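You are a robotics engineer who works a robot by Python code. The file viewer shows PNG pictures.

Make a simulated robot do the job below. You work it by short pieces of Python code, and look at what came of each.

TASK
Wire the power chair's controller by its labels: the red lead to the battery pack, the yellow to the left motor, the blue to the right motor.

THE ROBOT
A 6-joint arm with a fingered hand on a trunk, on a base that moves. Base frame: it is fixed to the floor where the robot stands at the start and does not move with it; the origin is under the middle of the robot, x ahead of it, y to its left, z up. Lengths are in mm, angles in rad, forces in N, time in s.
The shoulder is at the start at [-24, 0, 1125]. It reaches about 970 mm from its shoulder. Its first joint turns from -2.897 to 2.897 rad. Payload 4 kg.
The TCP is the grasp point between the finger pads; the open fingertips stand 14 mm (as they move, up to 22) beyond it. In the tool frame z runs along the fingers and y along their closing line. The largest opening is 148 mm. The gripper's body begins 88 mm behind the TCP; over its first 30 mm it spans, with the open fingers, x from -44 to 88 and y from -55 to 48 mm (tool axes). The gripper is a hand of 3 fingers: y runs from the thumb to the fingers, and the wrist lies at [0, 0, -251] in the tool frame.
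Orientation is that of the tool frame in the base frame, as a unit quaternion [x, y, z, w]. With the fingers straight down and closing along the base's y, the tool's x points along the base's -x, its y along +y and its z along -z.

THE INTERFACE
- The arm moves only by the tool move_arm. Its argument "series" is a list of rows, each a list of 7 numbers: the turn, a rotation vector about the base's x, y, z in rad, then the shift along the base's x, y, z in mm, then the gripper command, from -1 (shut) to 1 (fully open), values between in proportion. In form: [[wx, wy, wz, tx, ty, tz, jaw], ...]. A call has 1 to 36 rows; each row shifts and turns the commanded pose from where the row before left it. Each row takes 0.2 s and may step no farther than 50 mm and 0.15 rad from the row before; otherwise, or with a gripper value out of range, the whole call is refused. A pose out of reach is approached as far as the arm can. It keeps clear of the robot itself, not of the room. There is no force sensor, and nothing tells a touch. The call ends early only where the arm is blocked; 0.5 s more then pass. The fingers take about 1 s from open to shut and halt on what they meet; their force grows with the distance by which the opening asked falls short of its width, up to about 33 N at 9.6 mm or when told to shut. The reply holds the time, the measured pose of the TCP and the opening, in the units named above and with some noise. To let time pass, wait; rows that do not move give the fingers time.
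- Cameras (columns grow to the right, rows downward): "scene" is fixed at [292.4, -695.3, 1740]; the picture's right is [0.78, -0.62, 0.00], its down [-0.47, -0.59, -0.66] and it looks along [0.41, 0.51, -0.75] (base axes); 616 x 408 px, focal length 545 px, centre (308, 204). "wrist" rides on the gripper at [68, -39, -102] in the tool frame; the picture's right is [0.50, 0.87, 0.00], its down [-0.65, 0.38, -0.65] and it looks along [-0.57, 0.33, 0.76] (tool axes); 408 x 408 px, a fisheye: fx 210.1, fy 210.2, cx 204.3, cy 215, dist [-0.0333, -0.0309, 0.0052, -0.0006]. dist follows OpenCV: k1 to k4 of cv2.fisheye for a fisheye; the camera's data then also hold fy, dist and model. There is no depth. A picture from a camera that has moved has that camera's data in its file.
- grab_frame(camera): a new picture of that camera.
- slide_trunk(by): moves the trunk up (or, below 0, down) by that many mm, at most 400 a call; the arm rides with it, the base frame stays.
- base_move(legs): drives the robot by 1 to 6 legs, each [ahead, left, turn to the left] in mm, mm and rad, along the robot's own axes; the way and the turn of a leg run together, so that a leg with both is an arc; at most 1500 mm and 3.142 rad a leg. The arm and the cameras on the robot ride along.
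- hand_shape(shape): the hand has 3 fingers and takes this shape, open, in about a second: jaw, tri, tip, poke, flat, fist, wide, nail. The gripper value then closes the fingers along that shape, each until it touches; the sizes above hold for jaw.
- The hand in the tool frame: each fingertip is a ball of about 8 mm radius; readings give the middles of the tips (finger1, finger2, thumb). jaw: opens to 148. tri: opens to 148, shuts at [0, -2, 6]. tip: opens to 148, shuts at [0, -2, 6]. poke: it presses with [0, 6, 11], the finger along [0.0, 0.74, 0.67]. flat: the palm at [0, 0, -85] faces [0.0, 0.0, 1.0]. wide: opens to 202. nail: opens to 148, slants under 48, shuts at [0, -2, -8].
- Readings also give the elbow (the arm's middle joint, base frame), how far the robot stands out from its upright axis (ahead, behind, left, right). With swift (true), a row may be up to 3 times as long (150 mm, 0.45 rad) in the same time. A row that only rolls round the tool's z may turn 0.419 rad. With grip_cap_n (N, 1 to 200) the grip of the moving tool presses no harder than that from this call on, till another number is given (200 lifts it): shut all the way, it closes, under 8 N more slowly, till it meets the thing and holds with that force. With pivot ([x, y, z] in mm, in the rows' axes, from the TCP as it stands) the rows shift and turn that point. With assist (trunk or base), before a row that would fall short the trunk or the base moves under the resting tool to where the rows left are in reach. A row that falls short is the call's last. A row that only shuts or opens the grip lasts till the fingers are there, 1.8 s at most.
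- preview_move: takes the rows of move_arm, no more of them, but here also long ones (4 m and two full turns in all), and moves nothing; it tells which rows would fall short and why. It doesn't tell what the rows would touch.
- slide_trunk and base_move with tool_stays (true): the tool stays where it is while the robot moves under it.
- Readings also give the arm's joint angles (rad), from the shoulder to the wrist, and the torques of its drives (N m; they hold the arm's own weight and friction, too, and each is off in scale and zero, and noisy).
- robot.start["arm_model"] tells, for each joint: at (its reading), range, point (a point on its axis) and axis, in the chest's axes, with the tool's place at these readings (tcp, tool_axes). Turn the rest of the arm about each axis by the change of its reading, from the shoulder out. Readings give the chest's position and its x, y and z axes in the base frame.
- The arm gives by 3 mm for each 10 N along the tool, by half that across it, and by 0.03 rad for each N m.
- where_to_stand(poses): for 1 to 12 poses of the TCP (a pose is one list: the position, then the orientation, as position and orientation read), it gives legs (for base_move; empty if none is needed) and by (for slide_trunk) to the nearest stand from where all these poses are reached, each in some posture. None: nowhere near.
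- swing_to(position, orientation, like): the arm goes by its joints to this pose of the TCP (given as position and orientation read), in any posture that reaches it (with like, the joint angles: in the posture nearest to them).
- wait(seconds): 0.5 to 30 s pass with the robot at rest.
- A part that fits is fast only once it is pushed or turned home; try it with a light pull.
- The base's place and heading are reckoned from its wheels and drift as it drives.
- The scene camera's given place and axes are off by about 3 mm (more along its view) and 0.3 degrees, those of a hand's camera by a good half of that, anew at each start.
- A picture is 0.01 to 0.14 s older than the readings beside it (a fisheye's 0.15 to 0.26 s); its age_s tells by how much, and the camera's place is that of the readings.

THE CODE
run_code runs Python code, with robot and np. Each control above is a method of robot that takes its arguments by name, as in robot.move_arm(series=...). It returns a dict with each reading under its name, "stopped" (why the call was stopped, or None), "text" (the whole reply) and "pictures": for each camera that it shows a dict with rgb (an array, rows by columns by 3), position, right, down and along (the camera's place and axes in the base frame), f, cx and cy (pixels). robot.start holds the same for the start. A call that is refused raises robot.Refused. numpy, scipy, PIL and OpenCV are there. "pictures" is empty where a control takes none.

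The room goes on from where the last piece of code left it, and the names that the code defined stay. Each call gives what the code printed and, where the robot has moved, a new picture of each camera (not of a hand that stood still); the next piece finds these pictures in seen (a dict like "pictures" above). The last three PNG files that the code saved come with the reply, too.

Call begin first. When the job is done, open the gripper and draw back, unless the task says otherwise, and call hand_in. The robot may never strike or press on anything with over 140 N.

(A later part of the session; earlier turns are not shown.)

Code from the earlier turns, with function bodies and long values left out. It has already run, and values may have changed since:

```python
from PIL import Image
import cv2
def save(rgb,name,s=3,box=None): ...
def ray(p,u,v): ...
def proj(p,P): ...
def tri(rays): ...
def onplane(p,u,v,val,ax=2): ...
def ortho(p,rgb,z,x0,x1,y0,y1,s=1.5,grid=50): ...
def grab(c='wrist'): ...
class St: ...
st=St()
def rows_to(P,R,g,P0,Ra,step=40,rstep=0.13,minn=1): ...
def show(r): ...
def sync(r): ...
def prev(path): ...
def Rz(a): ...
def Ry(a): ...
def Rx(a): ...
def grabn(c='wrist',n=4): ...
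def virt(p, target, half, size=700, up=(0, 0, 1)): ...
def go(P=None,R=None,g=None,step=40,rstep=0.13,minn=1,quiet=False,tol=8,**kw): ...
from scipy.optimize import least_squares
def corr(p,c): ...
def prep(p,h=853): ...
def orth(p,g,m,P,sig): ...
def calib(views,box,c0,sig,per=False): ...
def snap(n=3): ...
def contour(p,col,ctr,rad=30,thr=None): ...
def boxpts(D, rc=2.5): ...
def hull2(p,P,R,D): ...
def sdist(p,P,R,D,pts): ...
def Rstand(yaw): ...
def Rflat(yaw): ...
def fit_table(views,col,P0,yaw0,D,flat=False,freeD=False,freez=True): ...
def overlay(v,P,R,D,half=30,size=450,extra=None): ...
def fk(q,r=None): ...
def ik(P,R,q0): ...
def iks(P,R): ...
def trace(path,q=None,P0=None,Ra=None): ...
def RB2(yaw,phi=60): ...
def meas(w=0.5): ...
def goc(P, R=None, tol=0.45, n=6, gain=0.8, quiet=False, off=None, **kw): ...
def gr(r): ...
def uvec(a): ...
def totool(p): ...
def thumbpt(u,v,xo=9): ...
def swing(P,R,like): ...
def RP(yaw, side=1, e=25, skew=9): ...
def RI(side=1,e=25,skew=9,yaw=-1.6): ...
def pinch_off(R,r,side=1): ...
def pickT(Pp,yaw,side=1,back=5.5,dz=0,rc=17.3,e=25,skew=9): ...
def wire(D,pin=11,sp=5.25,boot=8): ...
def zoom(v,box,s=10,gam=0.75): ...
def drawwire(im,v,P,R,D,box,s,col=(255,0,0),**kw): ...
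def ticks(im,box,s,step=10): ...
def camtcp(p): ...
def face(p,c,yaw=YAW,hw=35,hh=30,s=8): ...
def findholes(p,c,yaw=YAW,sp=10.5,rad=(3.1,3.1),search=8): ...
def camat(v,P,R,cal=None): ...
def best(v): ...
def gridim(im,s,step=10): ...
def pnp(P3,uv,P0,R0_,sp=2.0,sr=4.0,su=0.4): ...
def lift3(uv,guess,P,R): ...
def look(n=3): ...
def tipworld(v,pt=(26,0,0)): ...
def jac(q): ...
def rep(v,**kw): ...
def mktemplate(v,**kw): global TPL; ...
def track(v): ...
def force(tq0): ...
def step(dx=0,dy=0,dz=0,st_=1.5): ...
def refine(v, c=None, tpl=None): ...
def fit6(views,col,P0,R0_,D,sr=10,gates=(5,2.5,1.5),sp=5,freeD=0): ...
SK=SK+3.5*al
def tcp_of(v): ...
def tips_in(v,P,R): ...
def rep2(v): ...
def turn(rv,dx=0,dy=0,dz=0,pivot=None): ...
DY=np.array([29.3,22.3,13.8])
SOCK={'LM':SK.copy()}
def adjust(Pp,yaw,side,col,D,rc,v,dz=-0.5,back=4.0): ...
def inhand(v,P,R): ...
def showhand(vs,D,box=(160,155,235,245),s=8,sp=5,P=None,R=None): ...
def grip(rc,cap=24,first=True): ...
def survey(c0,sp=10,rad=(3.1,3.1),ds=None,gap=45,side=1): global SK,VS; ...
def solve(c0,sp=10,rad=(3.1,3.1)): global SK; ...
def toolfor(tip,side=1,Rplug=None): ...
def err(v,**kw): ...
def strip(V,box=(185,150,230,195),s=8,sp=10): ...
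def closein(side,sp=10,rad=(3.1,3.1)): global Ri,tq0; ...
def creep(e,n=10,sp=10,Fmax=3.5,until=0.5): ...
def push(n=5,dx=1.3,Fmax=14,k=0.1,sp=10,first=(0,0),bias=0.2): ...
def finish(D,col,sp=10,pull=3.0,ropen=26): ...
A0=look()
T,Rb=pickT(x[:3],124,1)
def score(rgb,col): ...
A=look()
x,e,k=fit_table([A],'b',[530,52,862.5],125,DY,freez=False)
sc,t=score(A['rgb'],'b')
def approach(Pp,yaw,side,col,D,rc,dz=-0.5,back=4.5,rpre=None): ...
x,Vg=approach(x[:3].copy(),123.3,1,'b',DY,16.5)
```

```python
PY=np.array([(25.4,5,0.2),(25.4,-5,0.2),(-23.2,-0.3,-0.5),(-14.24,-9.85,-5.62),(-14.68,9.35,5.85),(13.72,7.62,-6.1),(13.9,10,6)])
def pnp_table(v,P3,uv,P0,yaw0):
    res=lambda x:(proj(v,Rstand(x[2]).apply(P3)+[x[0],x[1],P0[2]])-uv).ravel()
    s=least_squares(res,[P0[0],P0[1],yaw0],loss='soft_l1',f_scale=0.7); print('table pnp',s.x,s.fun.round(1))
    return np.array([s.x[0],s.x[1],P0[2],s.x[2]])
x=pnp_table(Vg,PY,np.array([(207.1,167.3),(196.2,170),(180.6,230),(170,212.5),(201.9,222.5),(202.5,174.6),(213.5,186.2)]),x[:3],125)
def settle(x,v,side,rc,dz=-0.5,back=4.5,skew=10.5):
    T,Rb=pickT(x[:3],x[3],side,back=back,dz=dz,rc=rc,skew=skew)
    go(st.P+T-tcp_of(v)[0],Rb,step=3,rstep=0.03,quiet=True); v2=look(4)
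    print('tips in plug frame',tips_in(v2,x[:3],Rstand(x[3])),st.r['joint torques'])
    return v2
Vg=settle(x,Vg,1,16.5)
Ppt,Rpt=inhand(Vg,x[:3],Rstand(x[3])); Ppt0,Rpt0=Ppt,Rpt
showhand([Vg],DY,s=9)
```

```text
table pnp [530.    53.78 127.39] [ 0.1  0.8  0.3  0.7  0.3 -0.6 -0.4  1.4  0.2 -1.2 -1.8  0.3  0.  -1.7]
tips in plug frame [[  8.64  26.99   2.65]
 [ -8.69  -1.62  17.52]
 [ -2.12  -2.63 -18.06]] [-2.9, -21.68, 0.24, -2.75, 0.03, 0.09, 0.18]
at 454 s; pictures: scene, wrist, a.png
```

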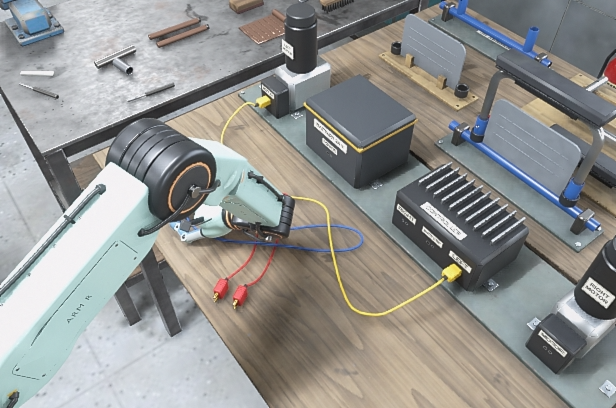

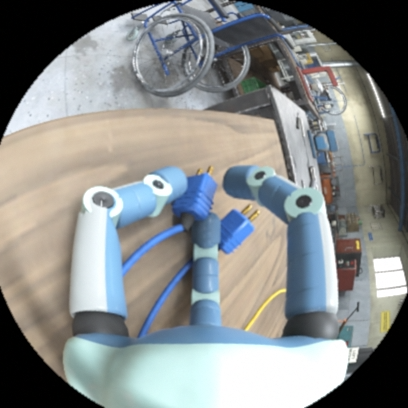

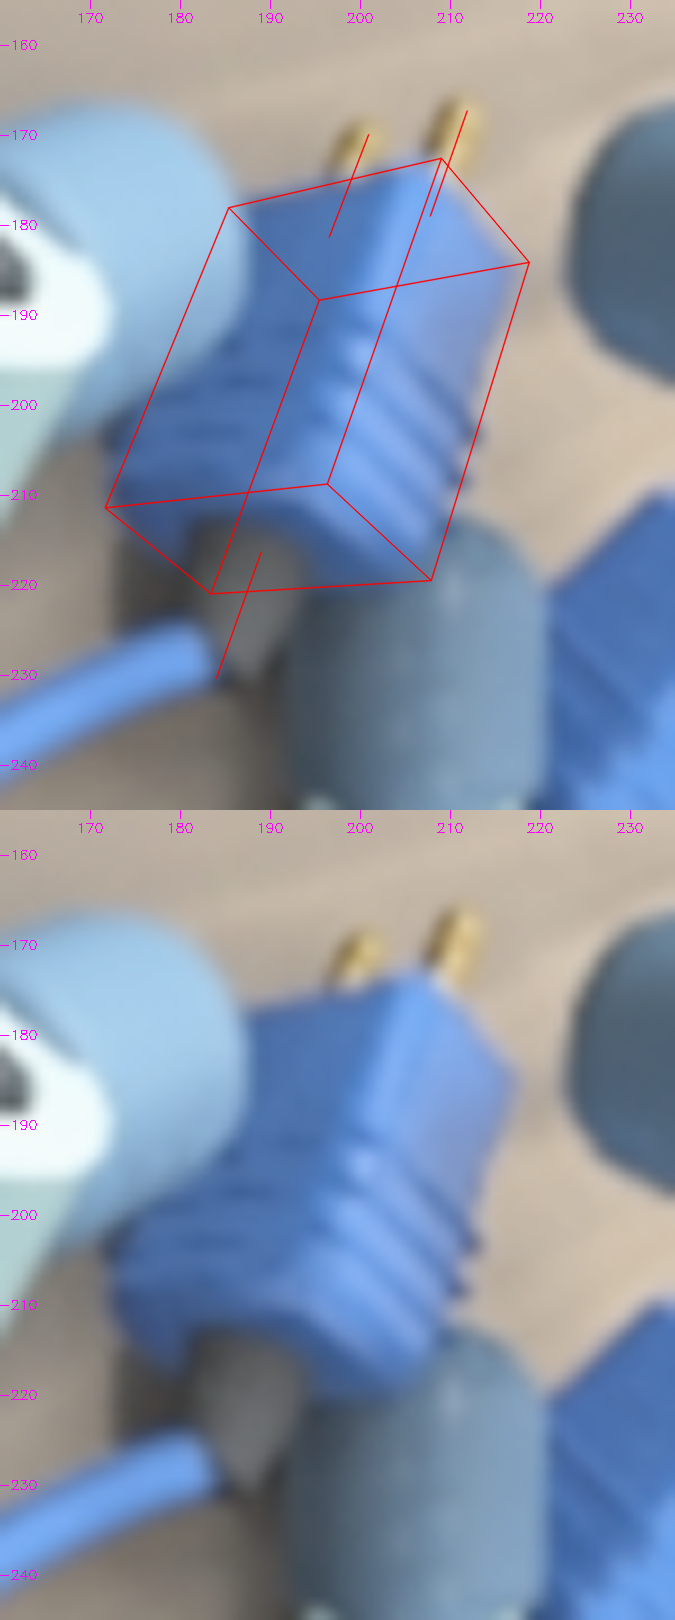

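```python
V1=grip(16.5)
go(st.P+[0,0,35],step=6); V2=look(); print(V2['tips'].tolist())
def RR(yaw,roll,side=1): return Rz(yaw)*Rx(roll*side)*RP(0,side)
path=[([550,20,970],RR(115,0)),([640,-120,980],RR(70,0)),([700,-330,975],RR(25,30)),([750,-520,955],RR(5,70)),([770,-615,935],RR(-1.6,90))]
trace(path)
Ss=[]
for P,R in path[:3]:
    go(P,R,step=18,rstep=0.1); Ss.append(grab('scene')['rgb'])
showhand([Vg,V2],DY)
save(np.hstack([s_[100:400,120:520] for s_ in Ss[1:]]),'b.png',2.3)
```

```text
[[9.3, 5.5, 5.2], [-12.2, 10.4, 6.1], [0.1, -14.2, 5.9]] 10.4
t 459.5 pos [534.7, 49.4, 907.3] dP [0.6  0.51 0.84] dR [-1. -4. -4.] w 10.4 stop None
[[9.3, 5.5, 5.2], [-12.2, 10.4, 6.1], [0.1, -14.2, 5.9]]
[550.  20. 970.] [-0.18  0.71  1.75  1.24  1.23 -1.5 ] maxstep 0.02 
[ 640. -120.  980.] [ 0.06  0.55  2.08  1.83  1.01 -1.69] maxstep 0.06 
[ 700. -330.  975.] [ 0.36  0.57  2.07  2.06  0.94 -1.12] maxstep 0.06 
[ 750. -520.  955.] [ 0.65  0.88  1.61  1.87  1.15 -0.22] maxstep 0.08 
[ 770. -615.  935.] [0.74 1.13 1.25 1.87 1.27 0.21] maxstep 0.04 
t 461.2 pos [549.7, 20.7, 967.0] dP [-0.3  0.7 -3. ] dR [3. 1. 1.] w 10.4 stop None
t 463.7 pos [639.1, -116.7, 980.6] dP [-0.9  3.3  0.6] dR [-0. -6.  1.] w 10.4 stop None
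t 466.7 pos [699.7, -330.9, 973.6] dP [-0.3 -0.9 -1.4] dR [-2. -1. -0.] w 10.5 stop None
at 467 s; pictures: scene, wrist, a.png, b.png
```

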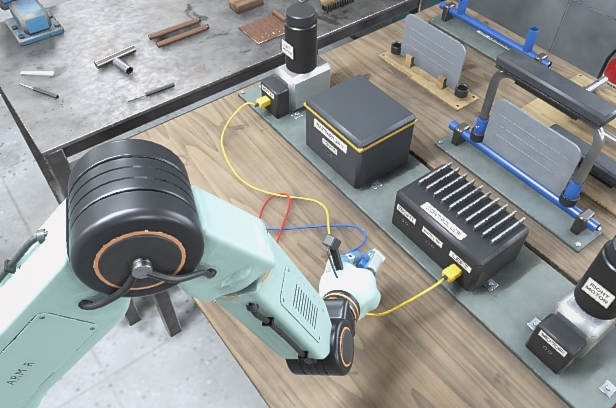

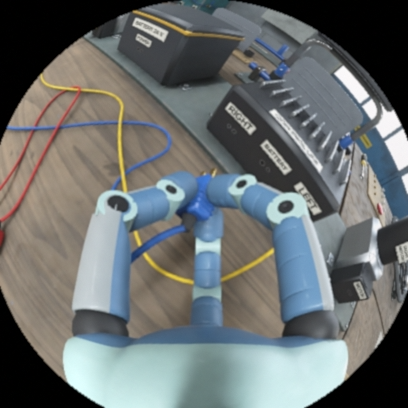

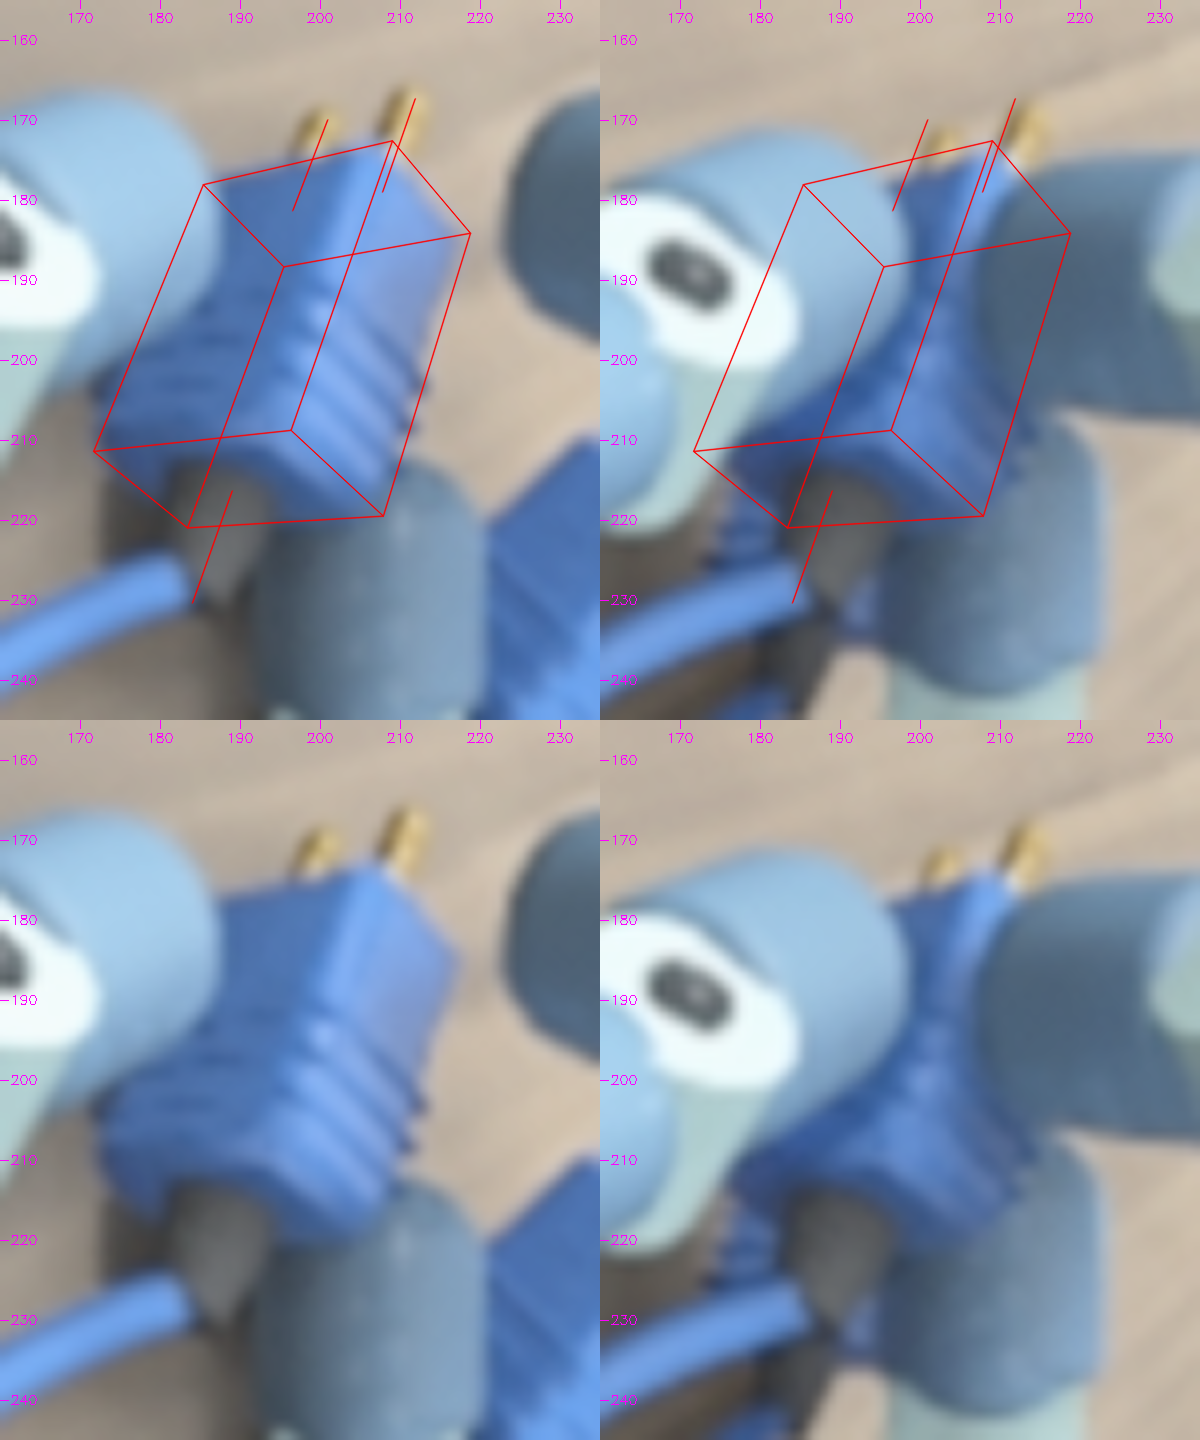

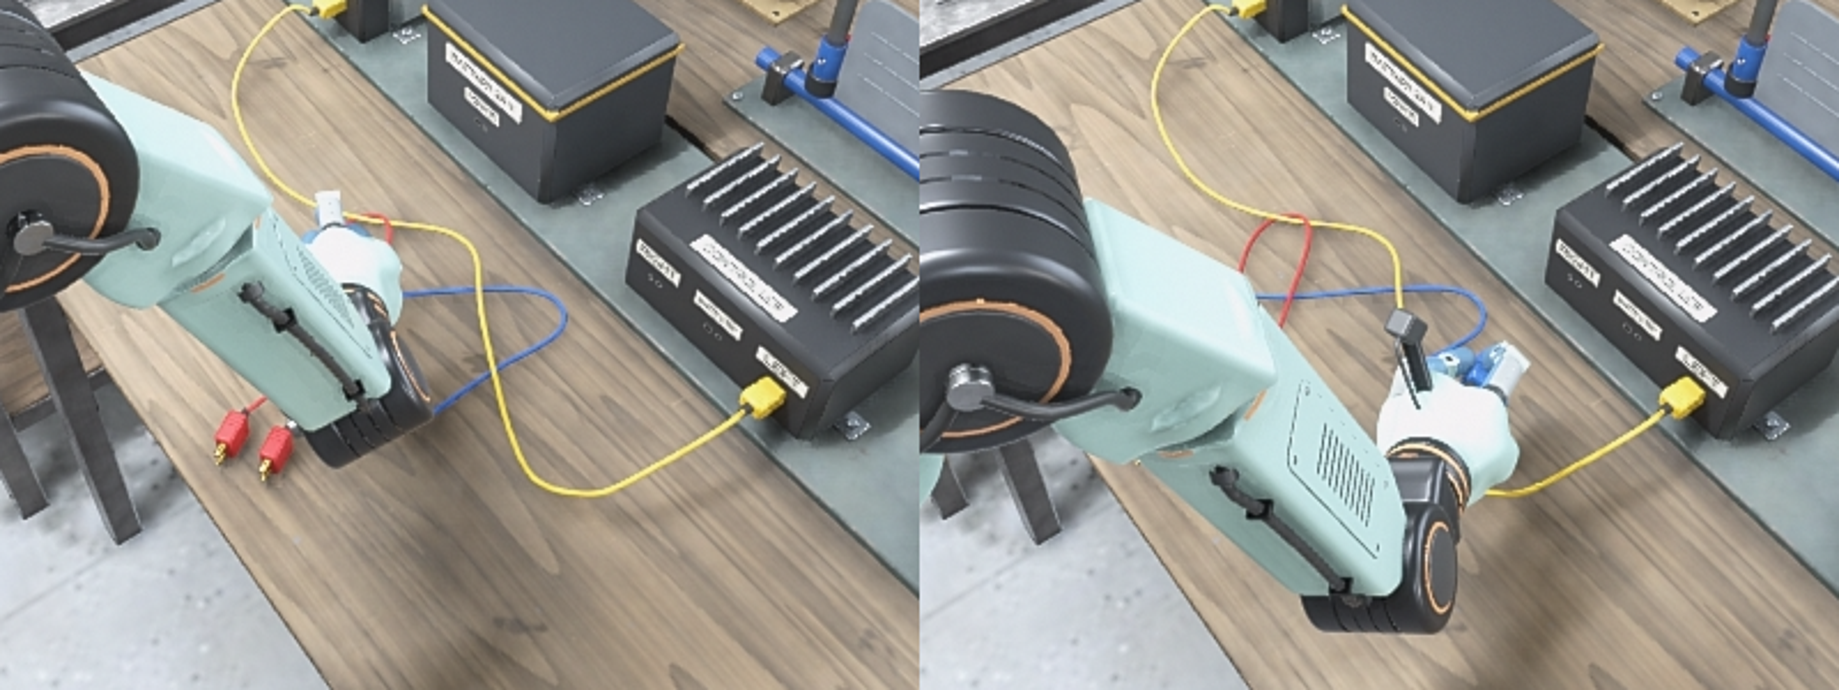

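```python
go(g=gr(9)); v=look(); print(v['tips'].tolist(),st.r['width'])
Ss=[]
for P,R in [([710,-450,965],RR(12,55)),([750,-560,950],RR(3,80)),([770,-615,935],RR(-1.6,90))]:
    go(P,R,step=12,rstep=0.08); Ss.append(grab('scene')['rgb'])
A=look(); print(A['tips'].tolist(),st.r['width'])
save(np.hstack([s_[130:408,150:616] for s_ in Ss[1:]]),'b.png',2)
```

```text
t 467.4 pos [699.5, -330.9, 973.9] dP [-0.5 -0.9 -1.1] dR [-5. -2.  0.] w 10.7 stop None
[[8.0, 3.8, 3.6], [-11.0, 8.0, 5.7], [-0.6, -13.6, 6.5]] 10.6
t 470.6 pos [709.1, -451.7, 964.4] dP [-0.9 -1.7 -0.6] dR [-0. -0.  1.] w 10.6 stop None
t 473.1 pos [749.8, -559.9, 950.0] dP [-0.2  0.1  0. ] dR [-2. -4.  5.] w 10.5 stop None
t 474.7 pos [770.0, -615.7, 934.7] dP [ 0.  -0.7 -0.3] dR [-1. -4. -1.] w 10.0 stop None
[[8.0, 3.8, 3.6], [-11.0, 8.0, 5.7], [-0.6, -13.6, 6.5]] 10.3
at 475 s; pictures: scene, wrist, b.png
```

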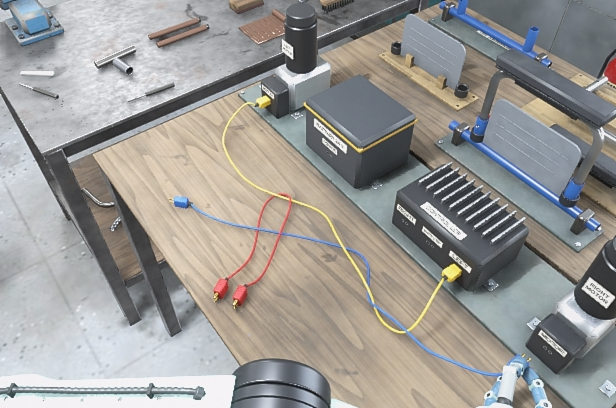

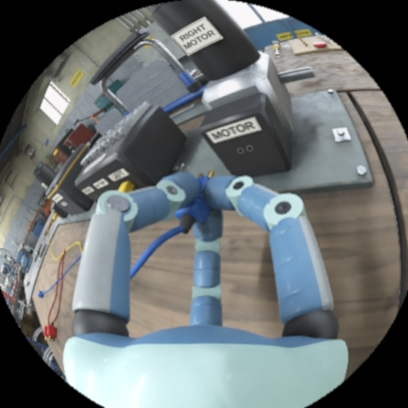

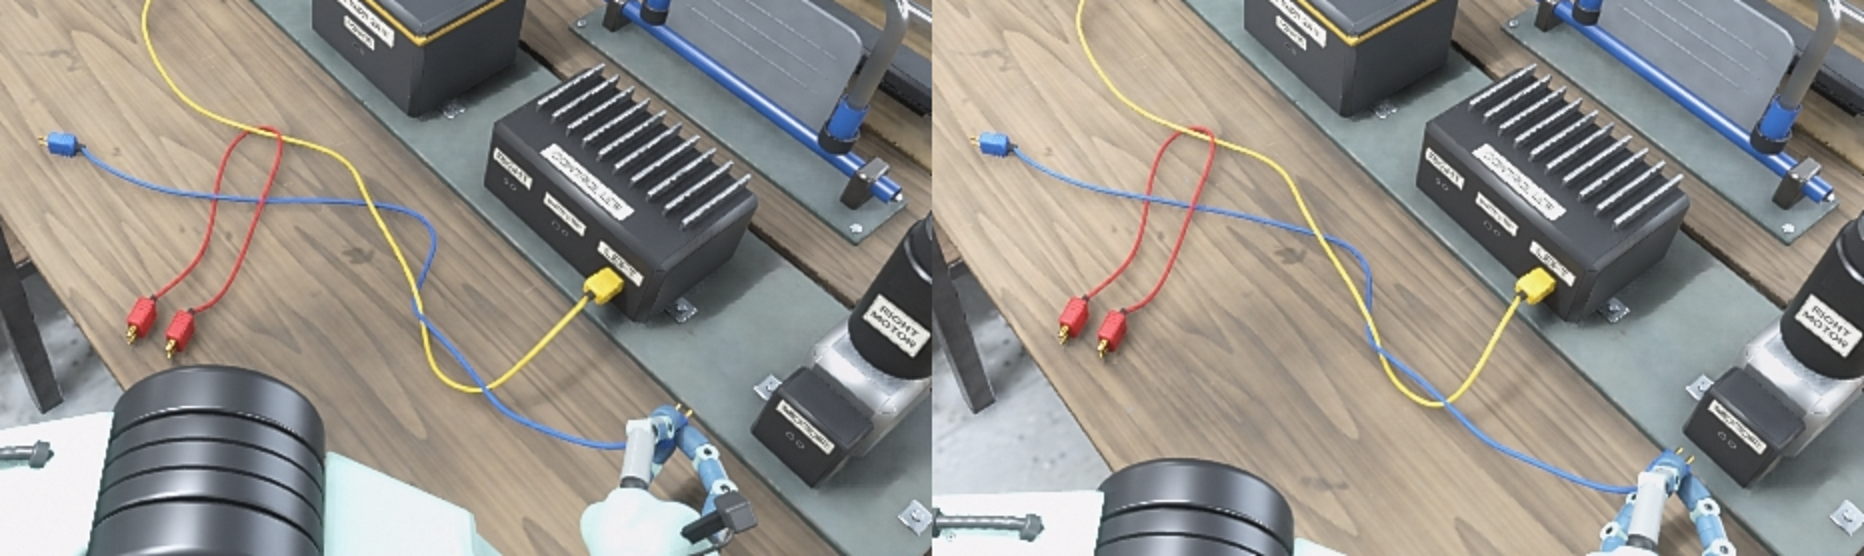

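```python
c0=onplane(A,244,149.3,852.5,0); print(c0)
survey(c0,ds=[(0,0,0),(12,-25,-8),(10,35,-8),(-10,35,25),(-10,-15,30),(18,0,-10)])
A=look(5); print(A['tips'].tolist())
showhand([Vg,A],DY,s=9)
```

```text
[ 852.5  -615.49  907.28]
[0.84, 0.84, 0.89, 0.85, 0.78, 0.86]
[0.85, 0.84, 0.9, 0.86, 0.78, 0.87]
[ 854.49 -615.6   905.54] [0.59, 0.45, 0.28, 0.42, 0.37, 0.19]
[[7.3, 4.1, 4.4], [-11.0, 8.0, 5.7], [-0.6, -13.6, 6.5]]
at 486 s; pictures: scene, wrist, b.png, a.png
```

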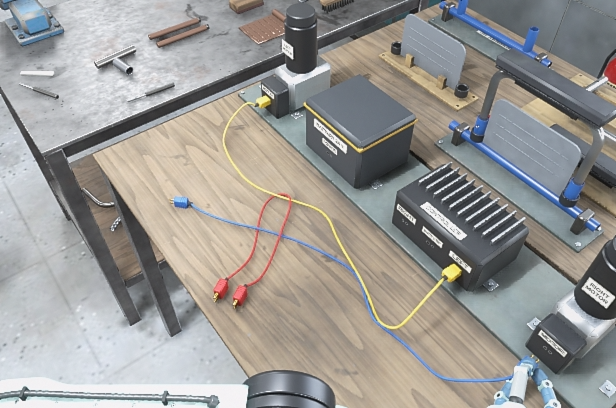

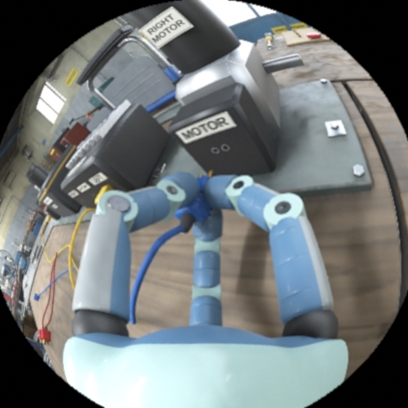

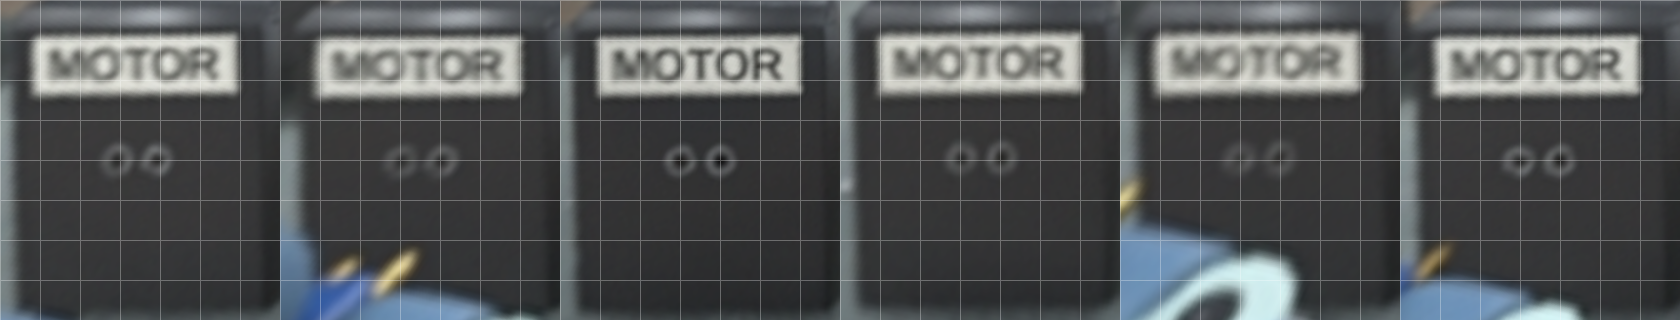

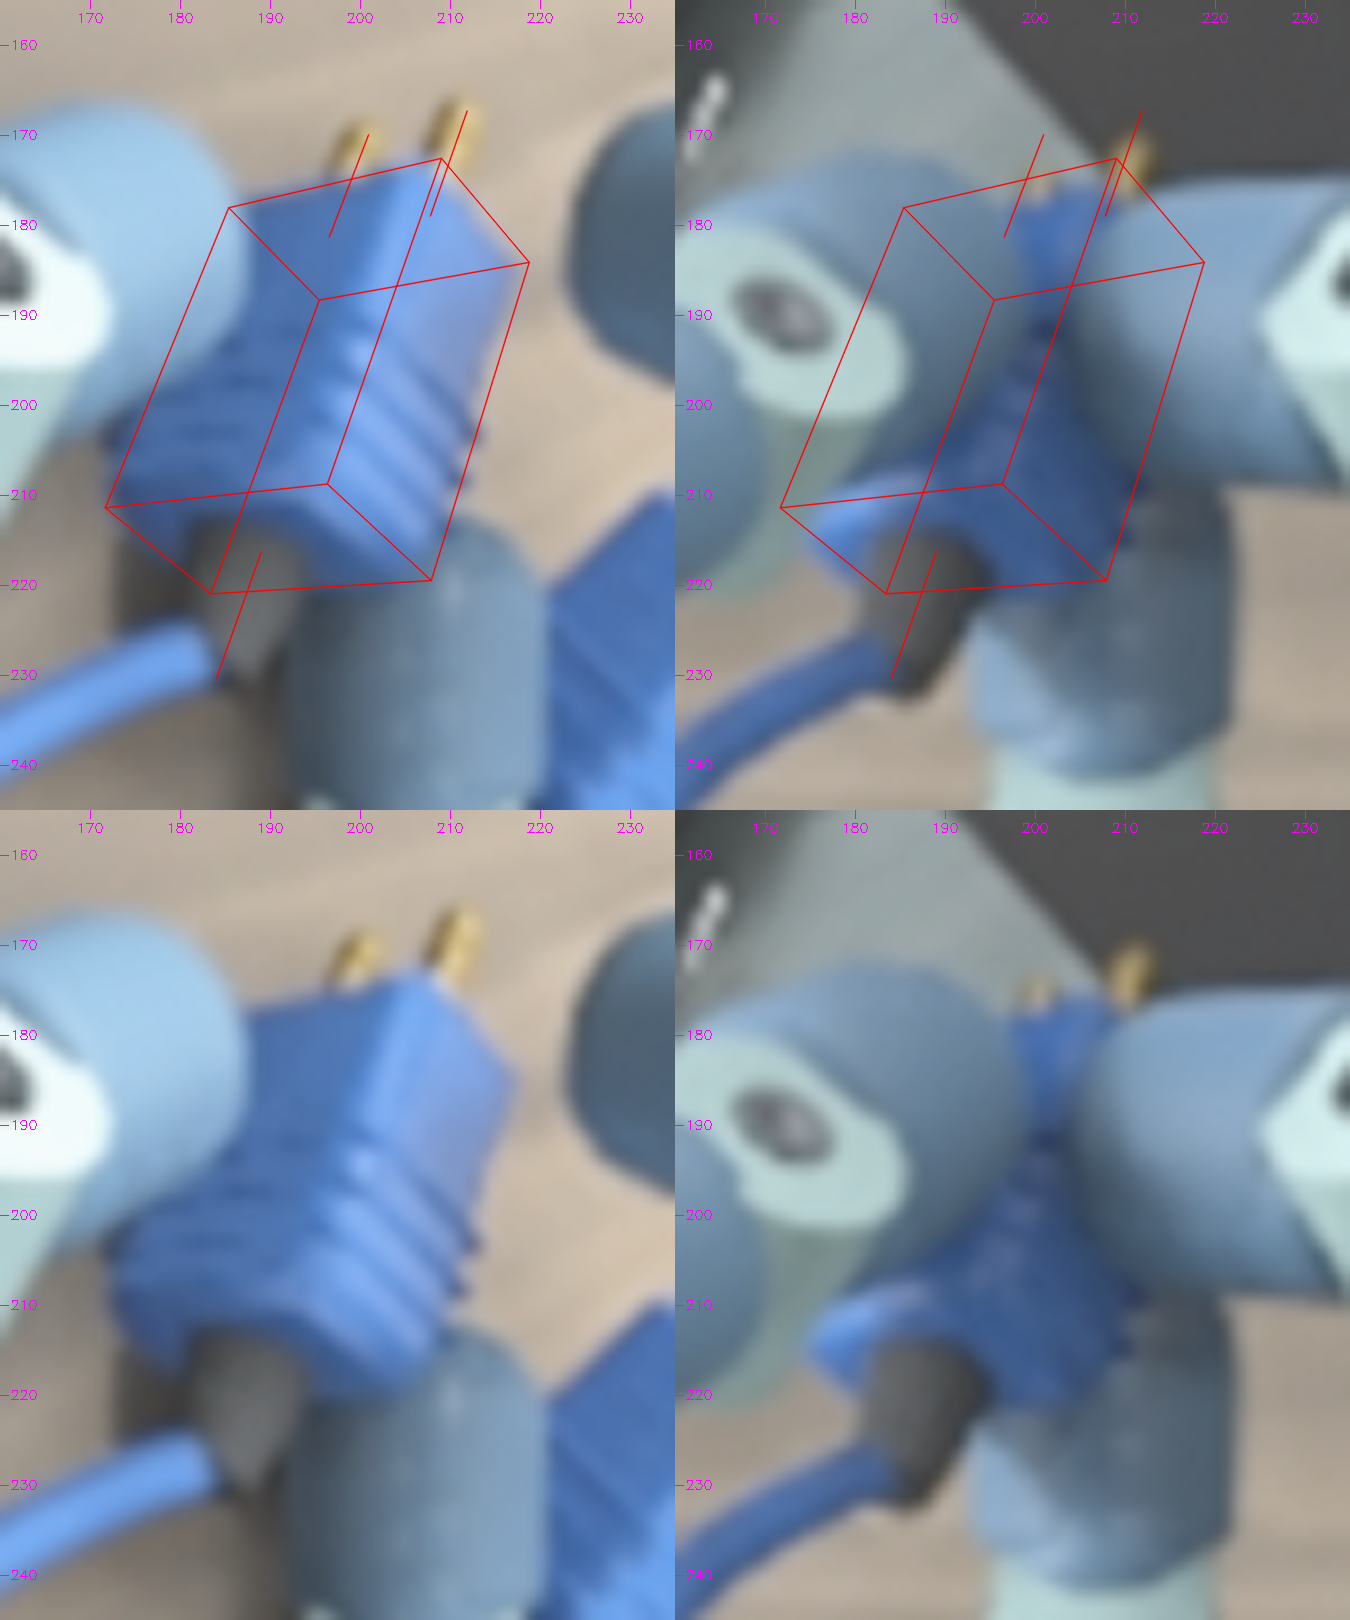

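```python
uv0=np.array([(211.6,166.5),(200.7,169.1),(182.2,227.4),(172,210.5),(205.8,218.9),(205.8,172.6),(186.1,212.4),(194.2,217.4)])
uv1=np.array([(211.1,170.3),(200.6,174.1),(182.8,228.6),(174.3,213.6),(206.3,220),(205.6,175.3),(187.4,213.6),(195.6,218.7)])
G8=[(25.5,5,0),(25.5,-5,0),(-23.5,0,0),(-14,-10,-6),(-14,10,6),(14,8,-6),(-15,0,-4.5),(-15,4,2)]
P3=lift3(uv0,G8,Ppt0,Rpt0); print(P3)
Ppt,Rpt=pnp(P3,uv1,Ppt0,Rpt0,sp=1.5,sr=6)
TIP=P3[:2].mean(0)-[0.5,0,0]; print(TIP)
e=closein(1)
```

```text
[[ 25.93   5.01  -0.5 ]
 [ 25.98  -4.95  -0.51]
 [-23.27  -1.03  -1.27]
 [-13.49 -10.08  -6.48]
 [-13.95   9.39   5.41]
 [ 14.3    7.89  -6.45]
 [-14.35   0.78  -4.08]
 [-14.9    3.42   1.33]]
pnp dP [-2.05  1.69  0.59] drot in plug axes [-3.94 -3.   -3.39] res 0.94
[25.46  0.03 -0.5 ]
[ 809.07 -624.8   906.48] tool z [ 0.93  0.35 -0.09] every row is in reach
(array([ 854.51, -615.04,  904.97]), 0.870589017868042)
err(gap,left,up) [13.94  0.88  0.03] m 1.0 lag [-1.97  0.3  -1.78] tq [0.31, -27.05, 0.09, -5.36, 0.57, 1.03, 0.03] w 9.8
err(gap,left,up) [ 8.95 -0.34 -0.8 ] m 0.99 lag [-2.13 -0.37 -0.21] tq [0.65, -26.96, 0.23, -5.03, 0.57, 1.04, 0.04] w 10.2
err(gap,left,up) [ 6.19 -1.01  0.47] m 0.99 lag [-1.06  0.08  0.44] tq [0.42, -27.39, 0.78, -5.46, 0.61, 1.0, 0.02] w 10.2
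err(gap,left,up) [ 5.18  1.08 -0.57] m 0.99 lag [-1.93 -0.87 -0.54] tq [0.69, -27.34, 0.16, -5.57, 0.55, 0.98, 0.03] w 10.2
at 493 s; pictures: scene, wrist, a.png
```

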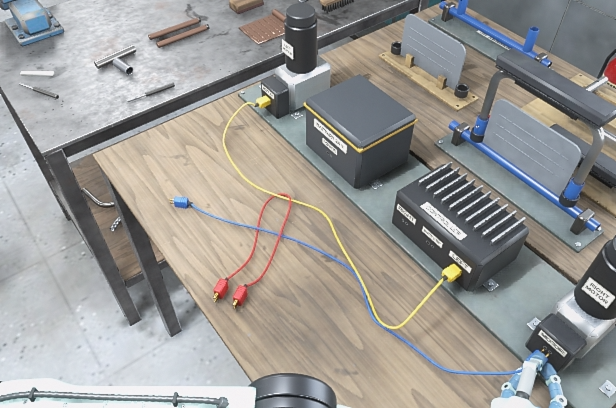

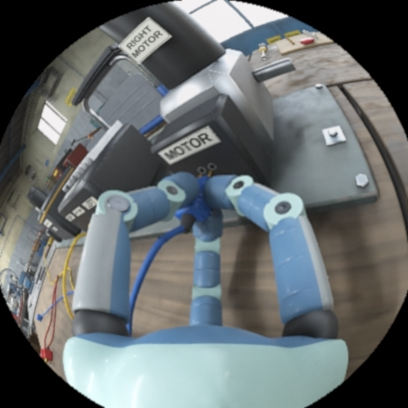

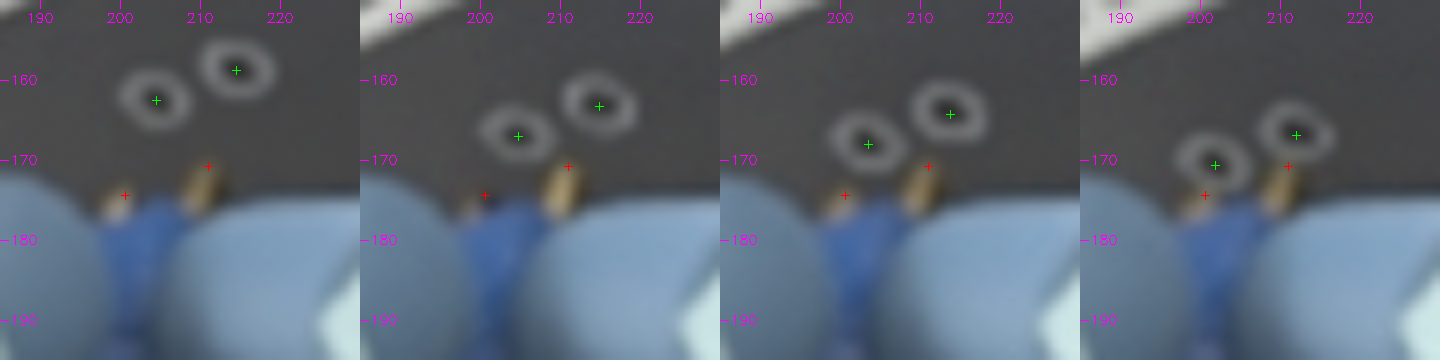

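```python
e=creep(e)
```

```text
err [3.6  0.69 0.45] F [-0.06 -0.23  0.22] w 10.2
err [ 2.42 -0.79 -0.34] F [0.22 0.09 0.1 ] w 10.2
err [0.85 0.02 0.3 ] F [ 0.71 -0.02 -0.17] w 10.4
err [-0.21  0.31 -0.86] F [ 0.19 -0.23 -1.04] w 10.5
err [-1.13  0.34 -0.39] F [ 1.75  0.65 -2.27] w 10.5
err [-1.8   0.26 -0.42] F [ 2.97  0.62 -1.75] w 10.6
err [-2.8   0.66 -0.48] F [ 3.37  1.21 -1.56] w 10.7
err [-3.34  0.29 -0.25] F [ 4.53  1.7  -1.58] w 10.7
at 503 s; pictures: scene, wrist, a.png
```

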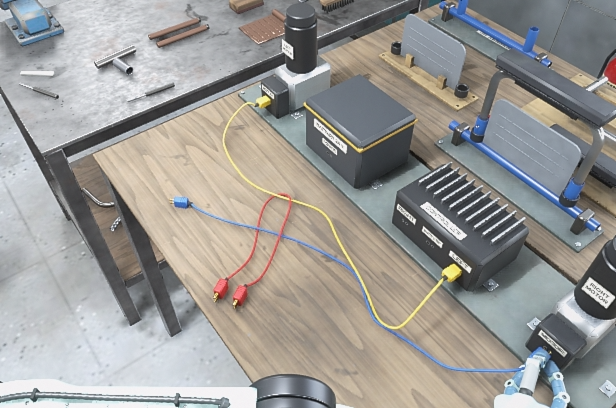

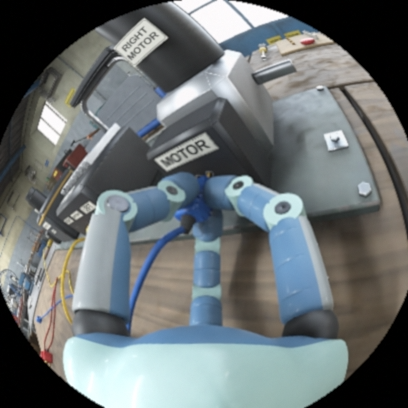

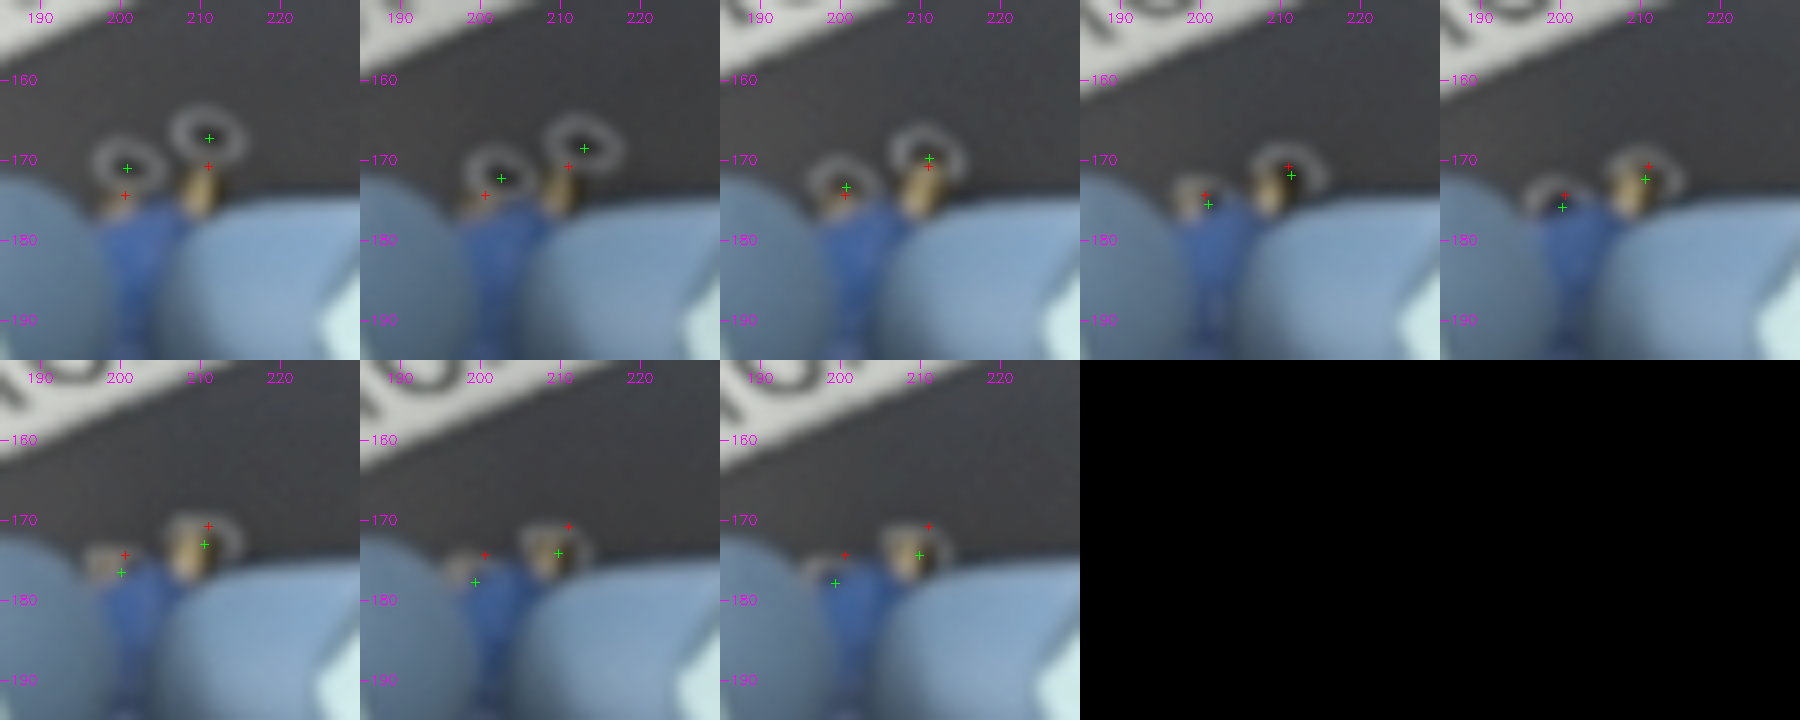

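```python
V=push(10,first=(-0.2,0.3),Fmax=16.5)
```

```text
tcp-SK [-27.52 -11.54   1.65] hole px [203.65 178.13] F [ 4.45  1.62 -1.44] w 10.6
tcp-SK [-27.22 -11.96   1.72] hole px [203.16 178.63] F [ 6.11  1.06 -1.6 ] w 10.7
tcp-SK [-27.06 -12.19   1.75] hole px [202.89 178.89] F [ 6.62  0.24 -1.95] w 10.6
tcp-SK [-26.1  -12.44   2.  ] hole px [202.49 180.13] F [ 8.68  0.76 -1.02] w 10.6
tcp-SK [-25.38 -12.28   1.59] hole px [202.05 180.44] F [10.47  1.47 -1.89] w 10.7
tcp-SK [-24.65 -12.62   1.64] hole px [201.47 181.32] F [13.35  1.72 -1.98] w 10.7
tcp-SK [-23.84 -12.84   1.98] hole px [201.23 182.51] F [14.31  2.02 -0.43] w 10.6
tcp-SK [-23.41 -12.99   1.76] hole px [200.73 182.8 ] F [15.09  1.33 -0.88] w 10.7
tcp-SK [-22.33 -12.64   1.86] hole px [200.78 183.87] F [14.54  2.08 -0.06] w 10.7
tcp-SK [-20.81 -12.31   1.64] hole px [200.37 185.12] F [12.88  2.59 -0.99] w 10.7
at 515 s; pictures: scene, wrist, a.png
```

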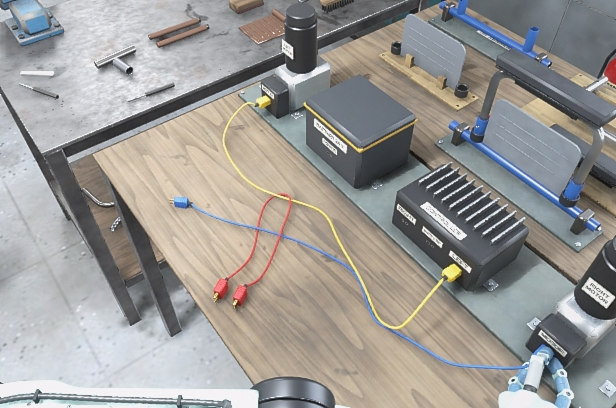

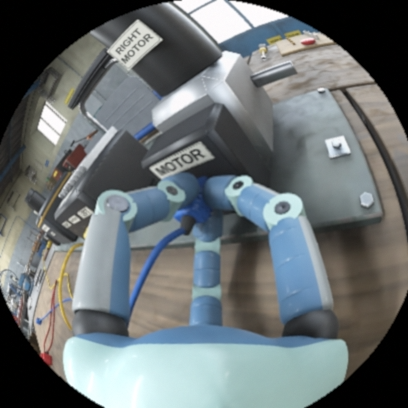

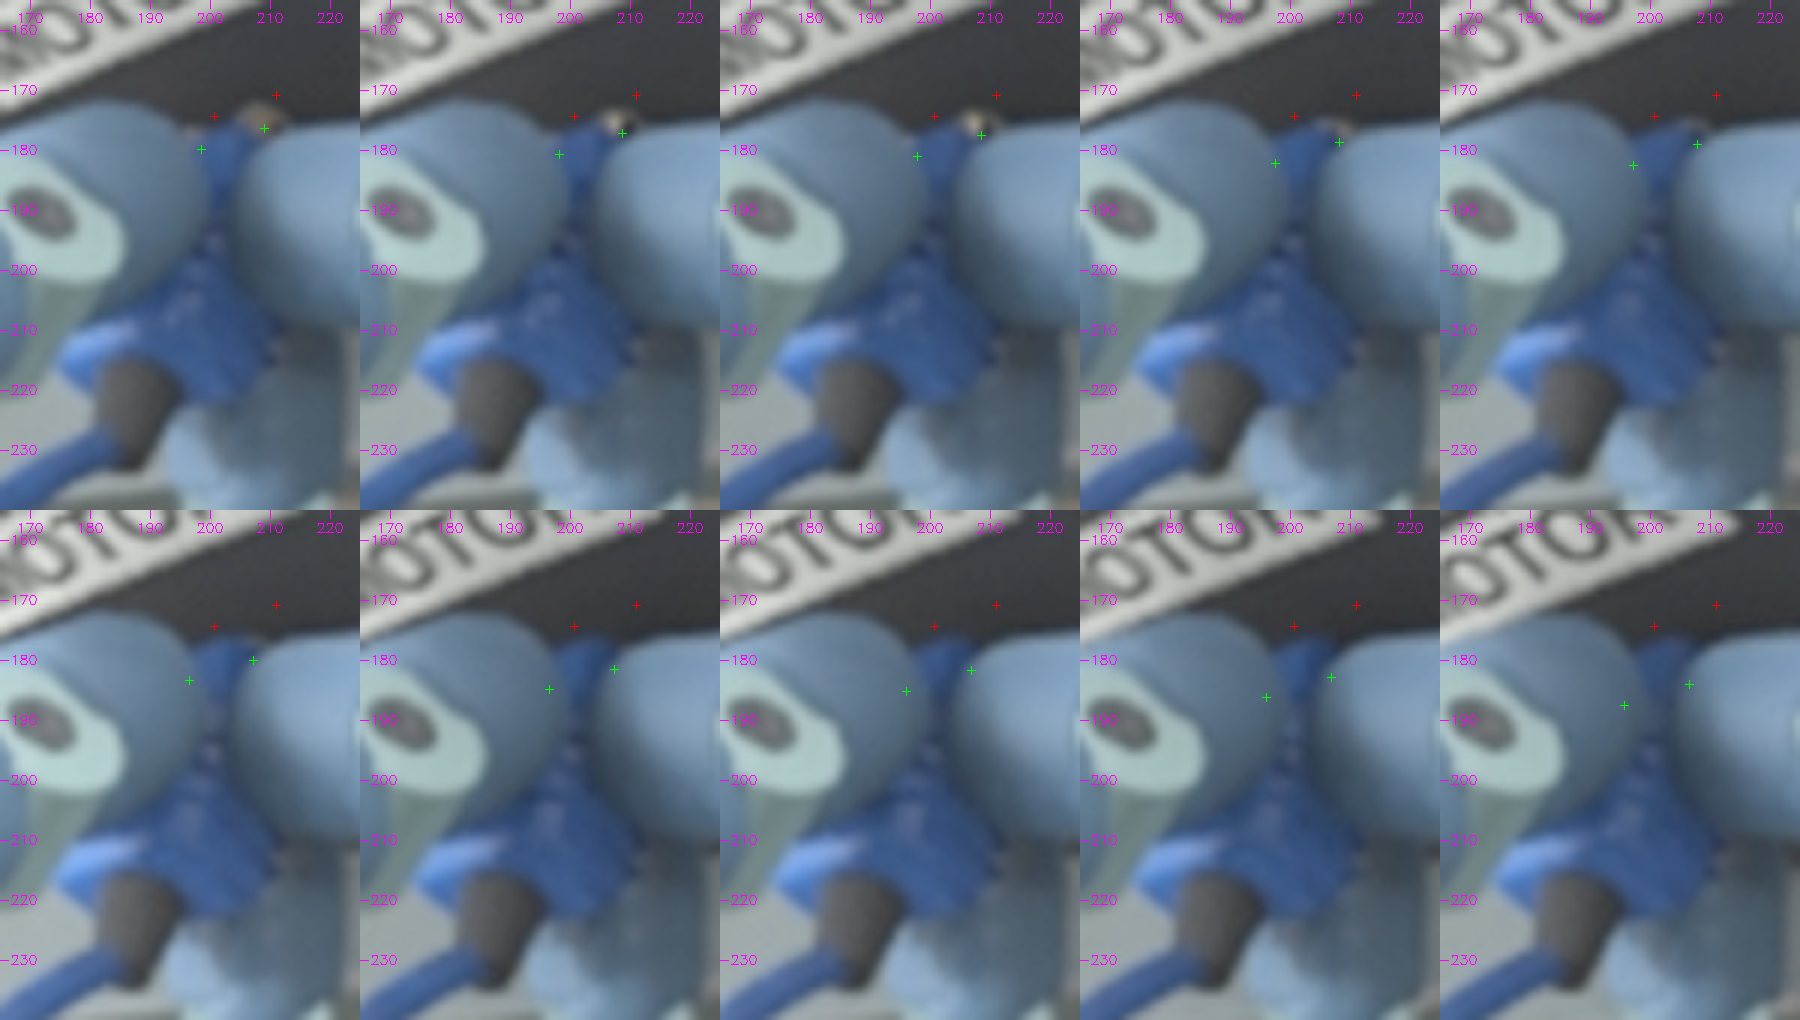

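```python
V=push(7,first=(0,0.1),Fmax=20.5)
```

```text
tcp-SK [-20.36 -12.24   1.59] hole px [200.23 185.52] F [16.19  2.02  0.5 ] w 10.7
tcp-SK [-19.76 -12.68   1.56] hole px [199.51 186.27] F [19.04  1.24 -1.07] w 10.7
tcp-SK [-18.86 -13.16   1.53] hole px [198.64 187.34] F [19.93  2.47 -1.04] w 10.8
tcp-SK [-18.13 -13.16   1.41] hole px [198.25 188.  ] F [21.19  3.65 -1.11] w 11.4
at 519 s; pictures: scene, wrist, a.png
```

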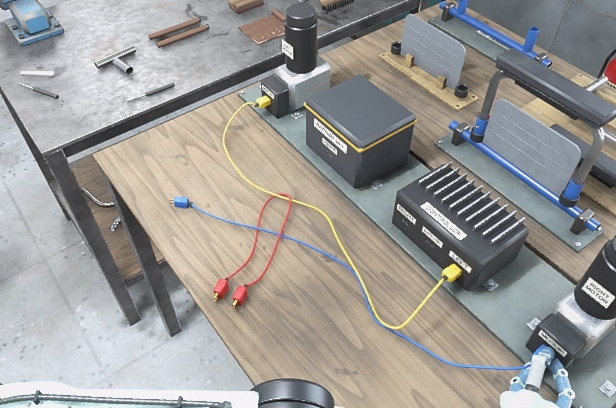

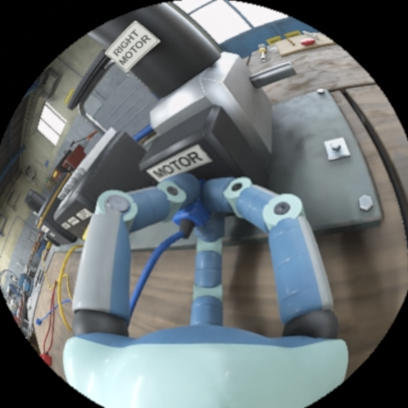

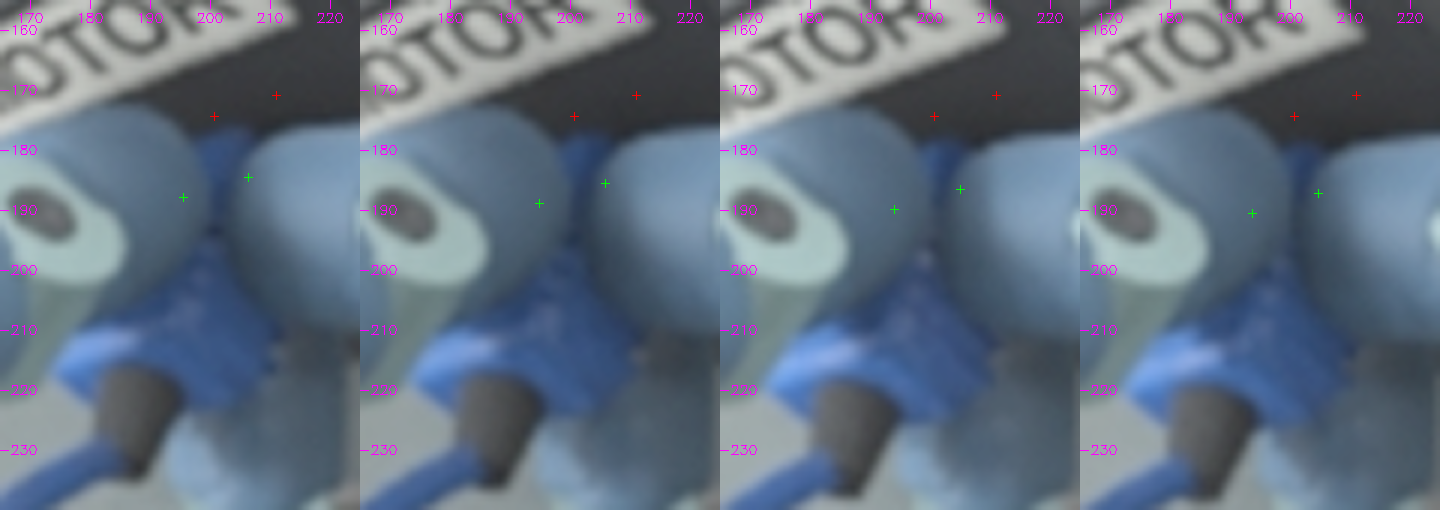

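```python
finish(DY,'b'); SOCK['RM']=SK.copy()
S=grabn('scene'); save(S['rgb'],'c.png',10,(500,310,590,390))
```

```text
tcp-SK [-18.62 -12.83   1.59] hole px [198.94 187.54] F [ 7.02  4.85 -1.2 ] w 10.8
tcp-SK [-18.61 -12.57   1.46] hole px [199.1  187.34] F [ 4.11  5.26 -1.63] w 10.7
tcp-SK [-18.87 -12.74   1.68] hole px [199.21 187.32] F [ 2.13  3.01 -0.28] w 10.7
tcp-SK [-18.98 -12.53   1.73] hole px [199.52 187.18] F [-0.57  4.09  0.31] w 10.8
tcp-SK [-19.31 -12.74   1.86] hole px [199.53 187.02] F [-2.88  1.87  0.08] w 10.8
tcp-SK [-18.61 -13.01   2.16] hole px [199.23 188.09] F [9.35 3.65 1.56] w 10.4
tcp-SK [-18.9  -12.64   2.14] hole px [199.72 187.66] F [1.12 3.25 1.63] w 10.3
at 532 s; pictures: scene, wrist, a.png, b.png, c.png
```

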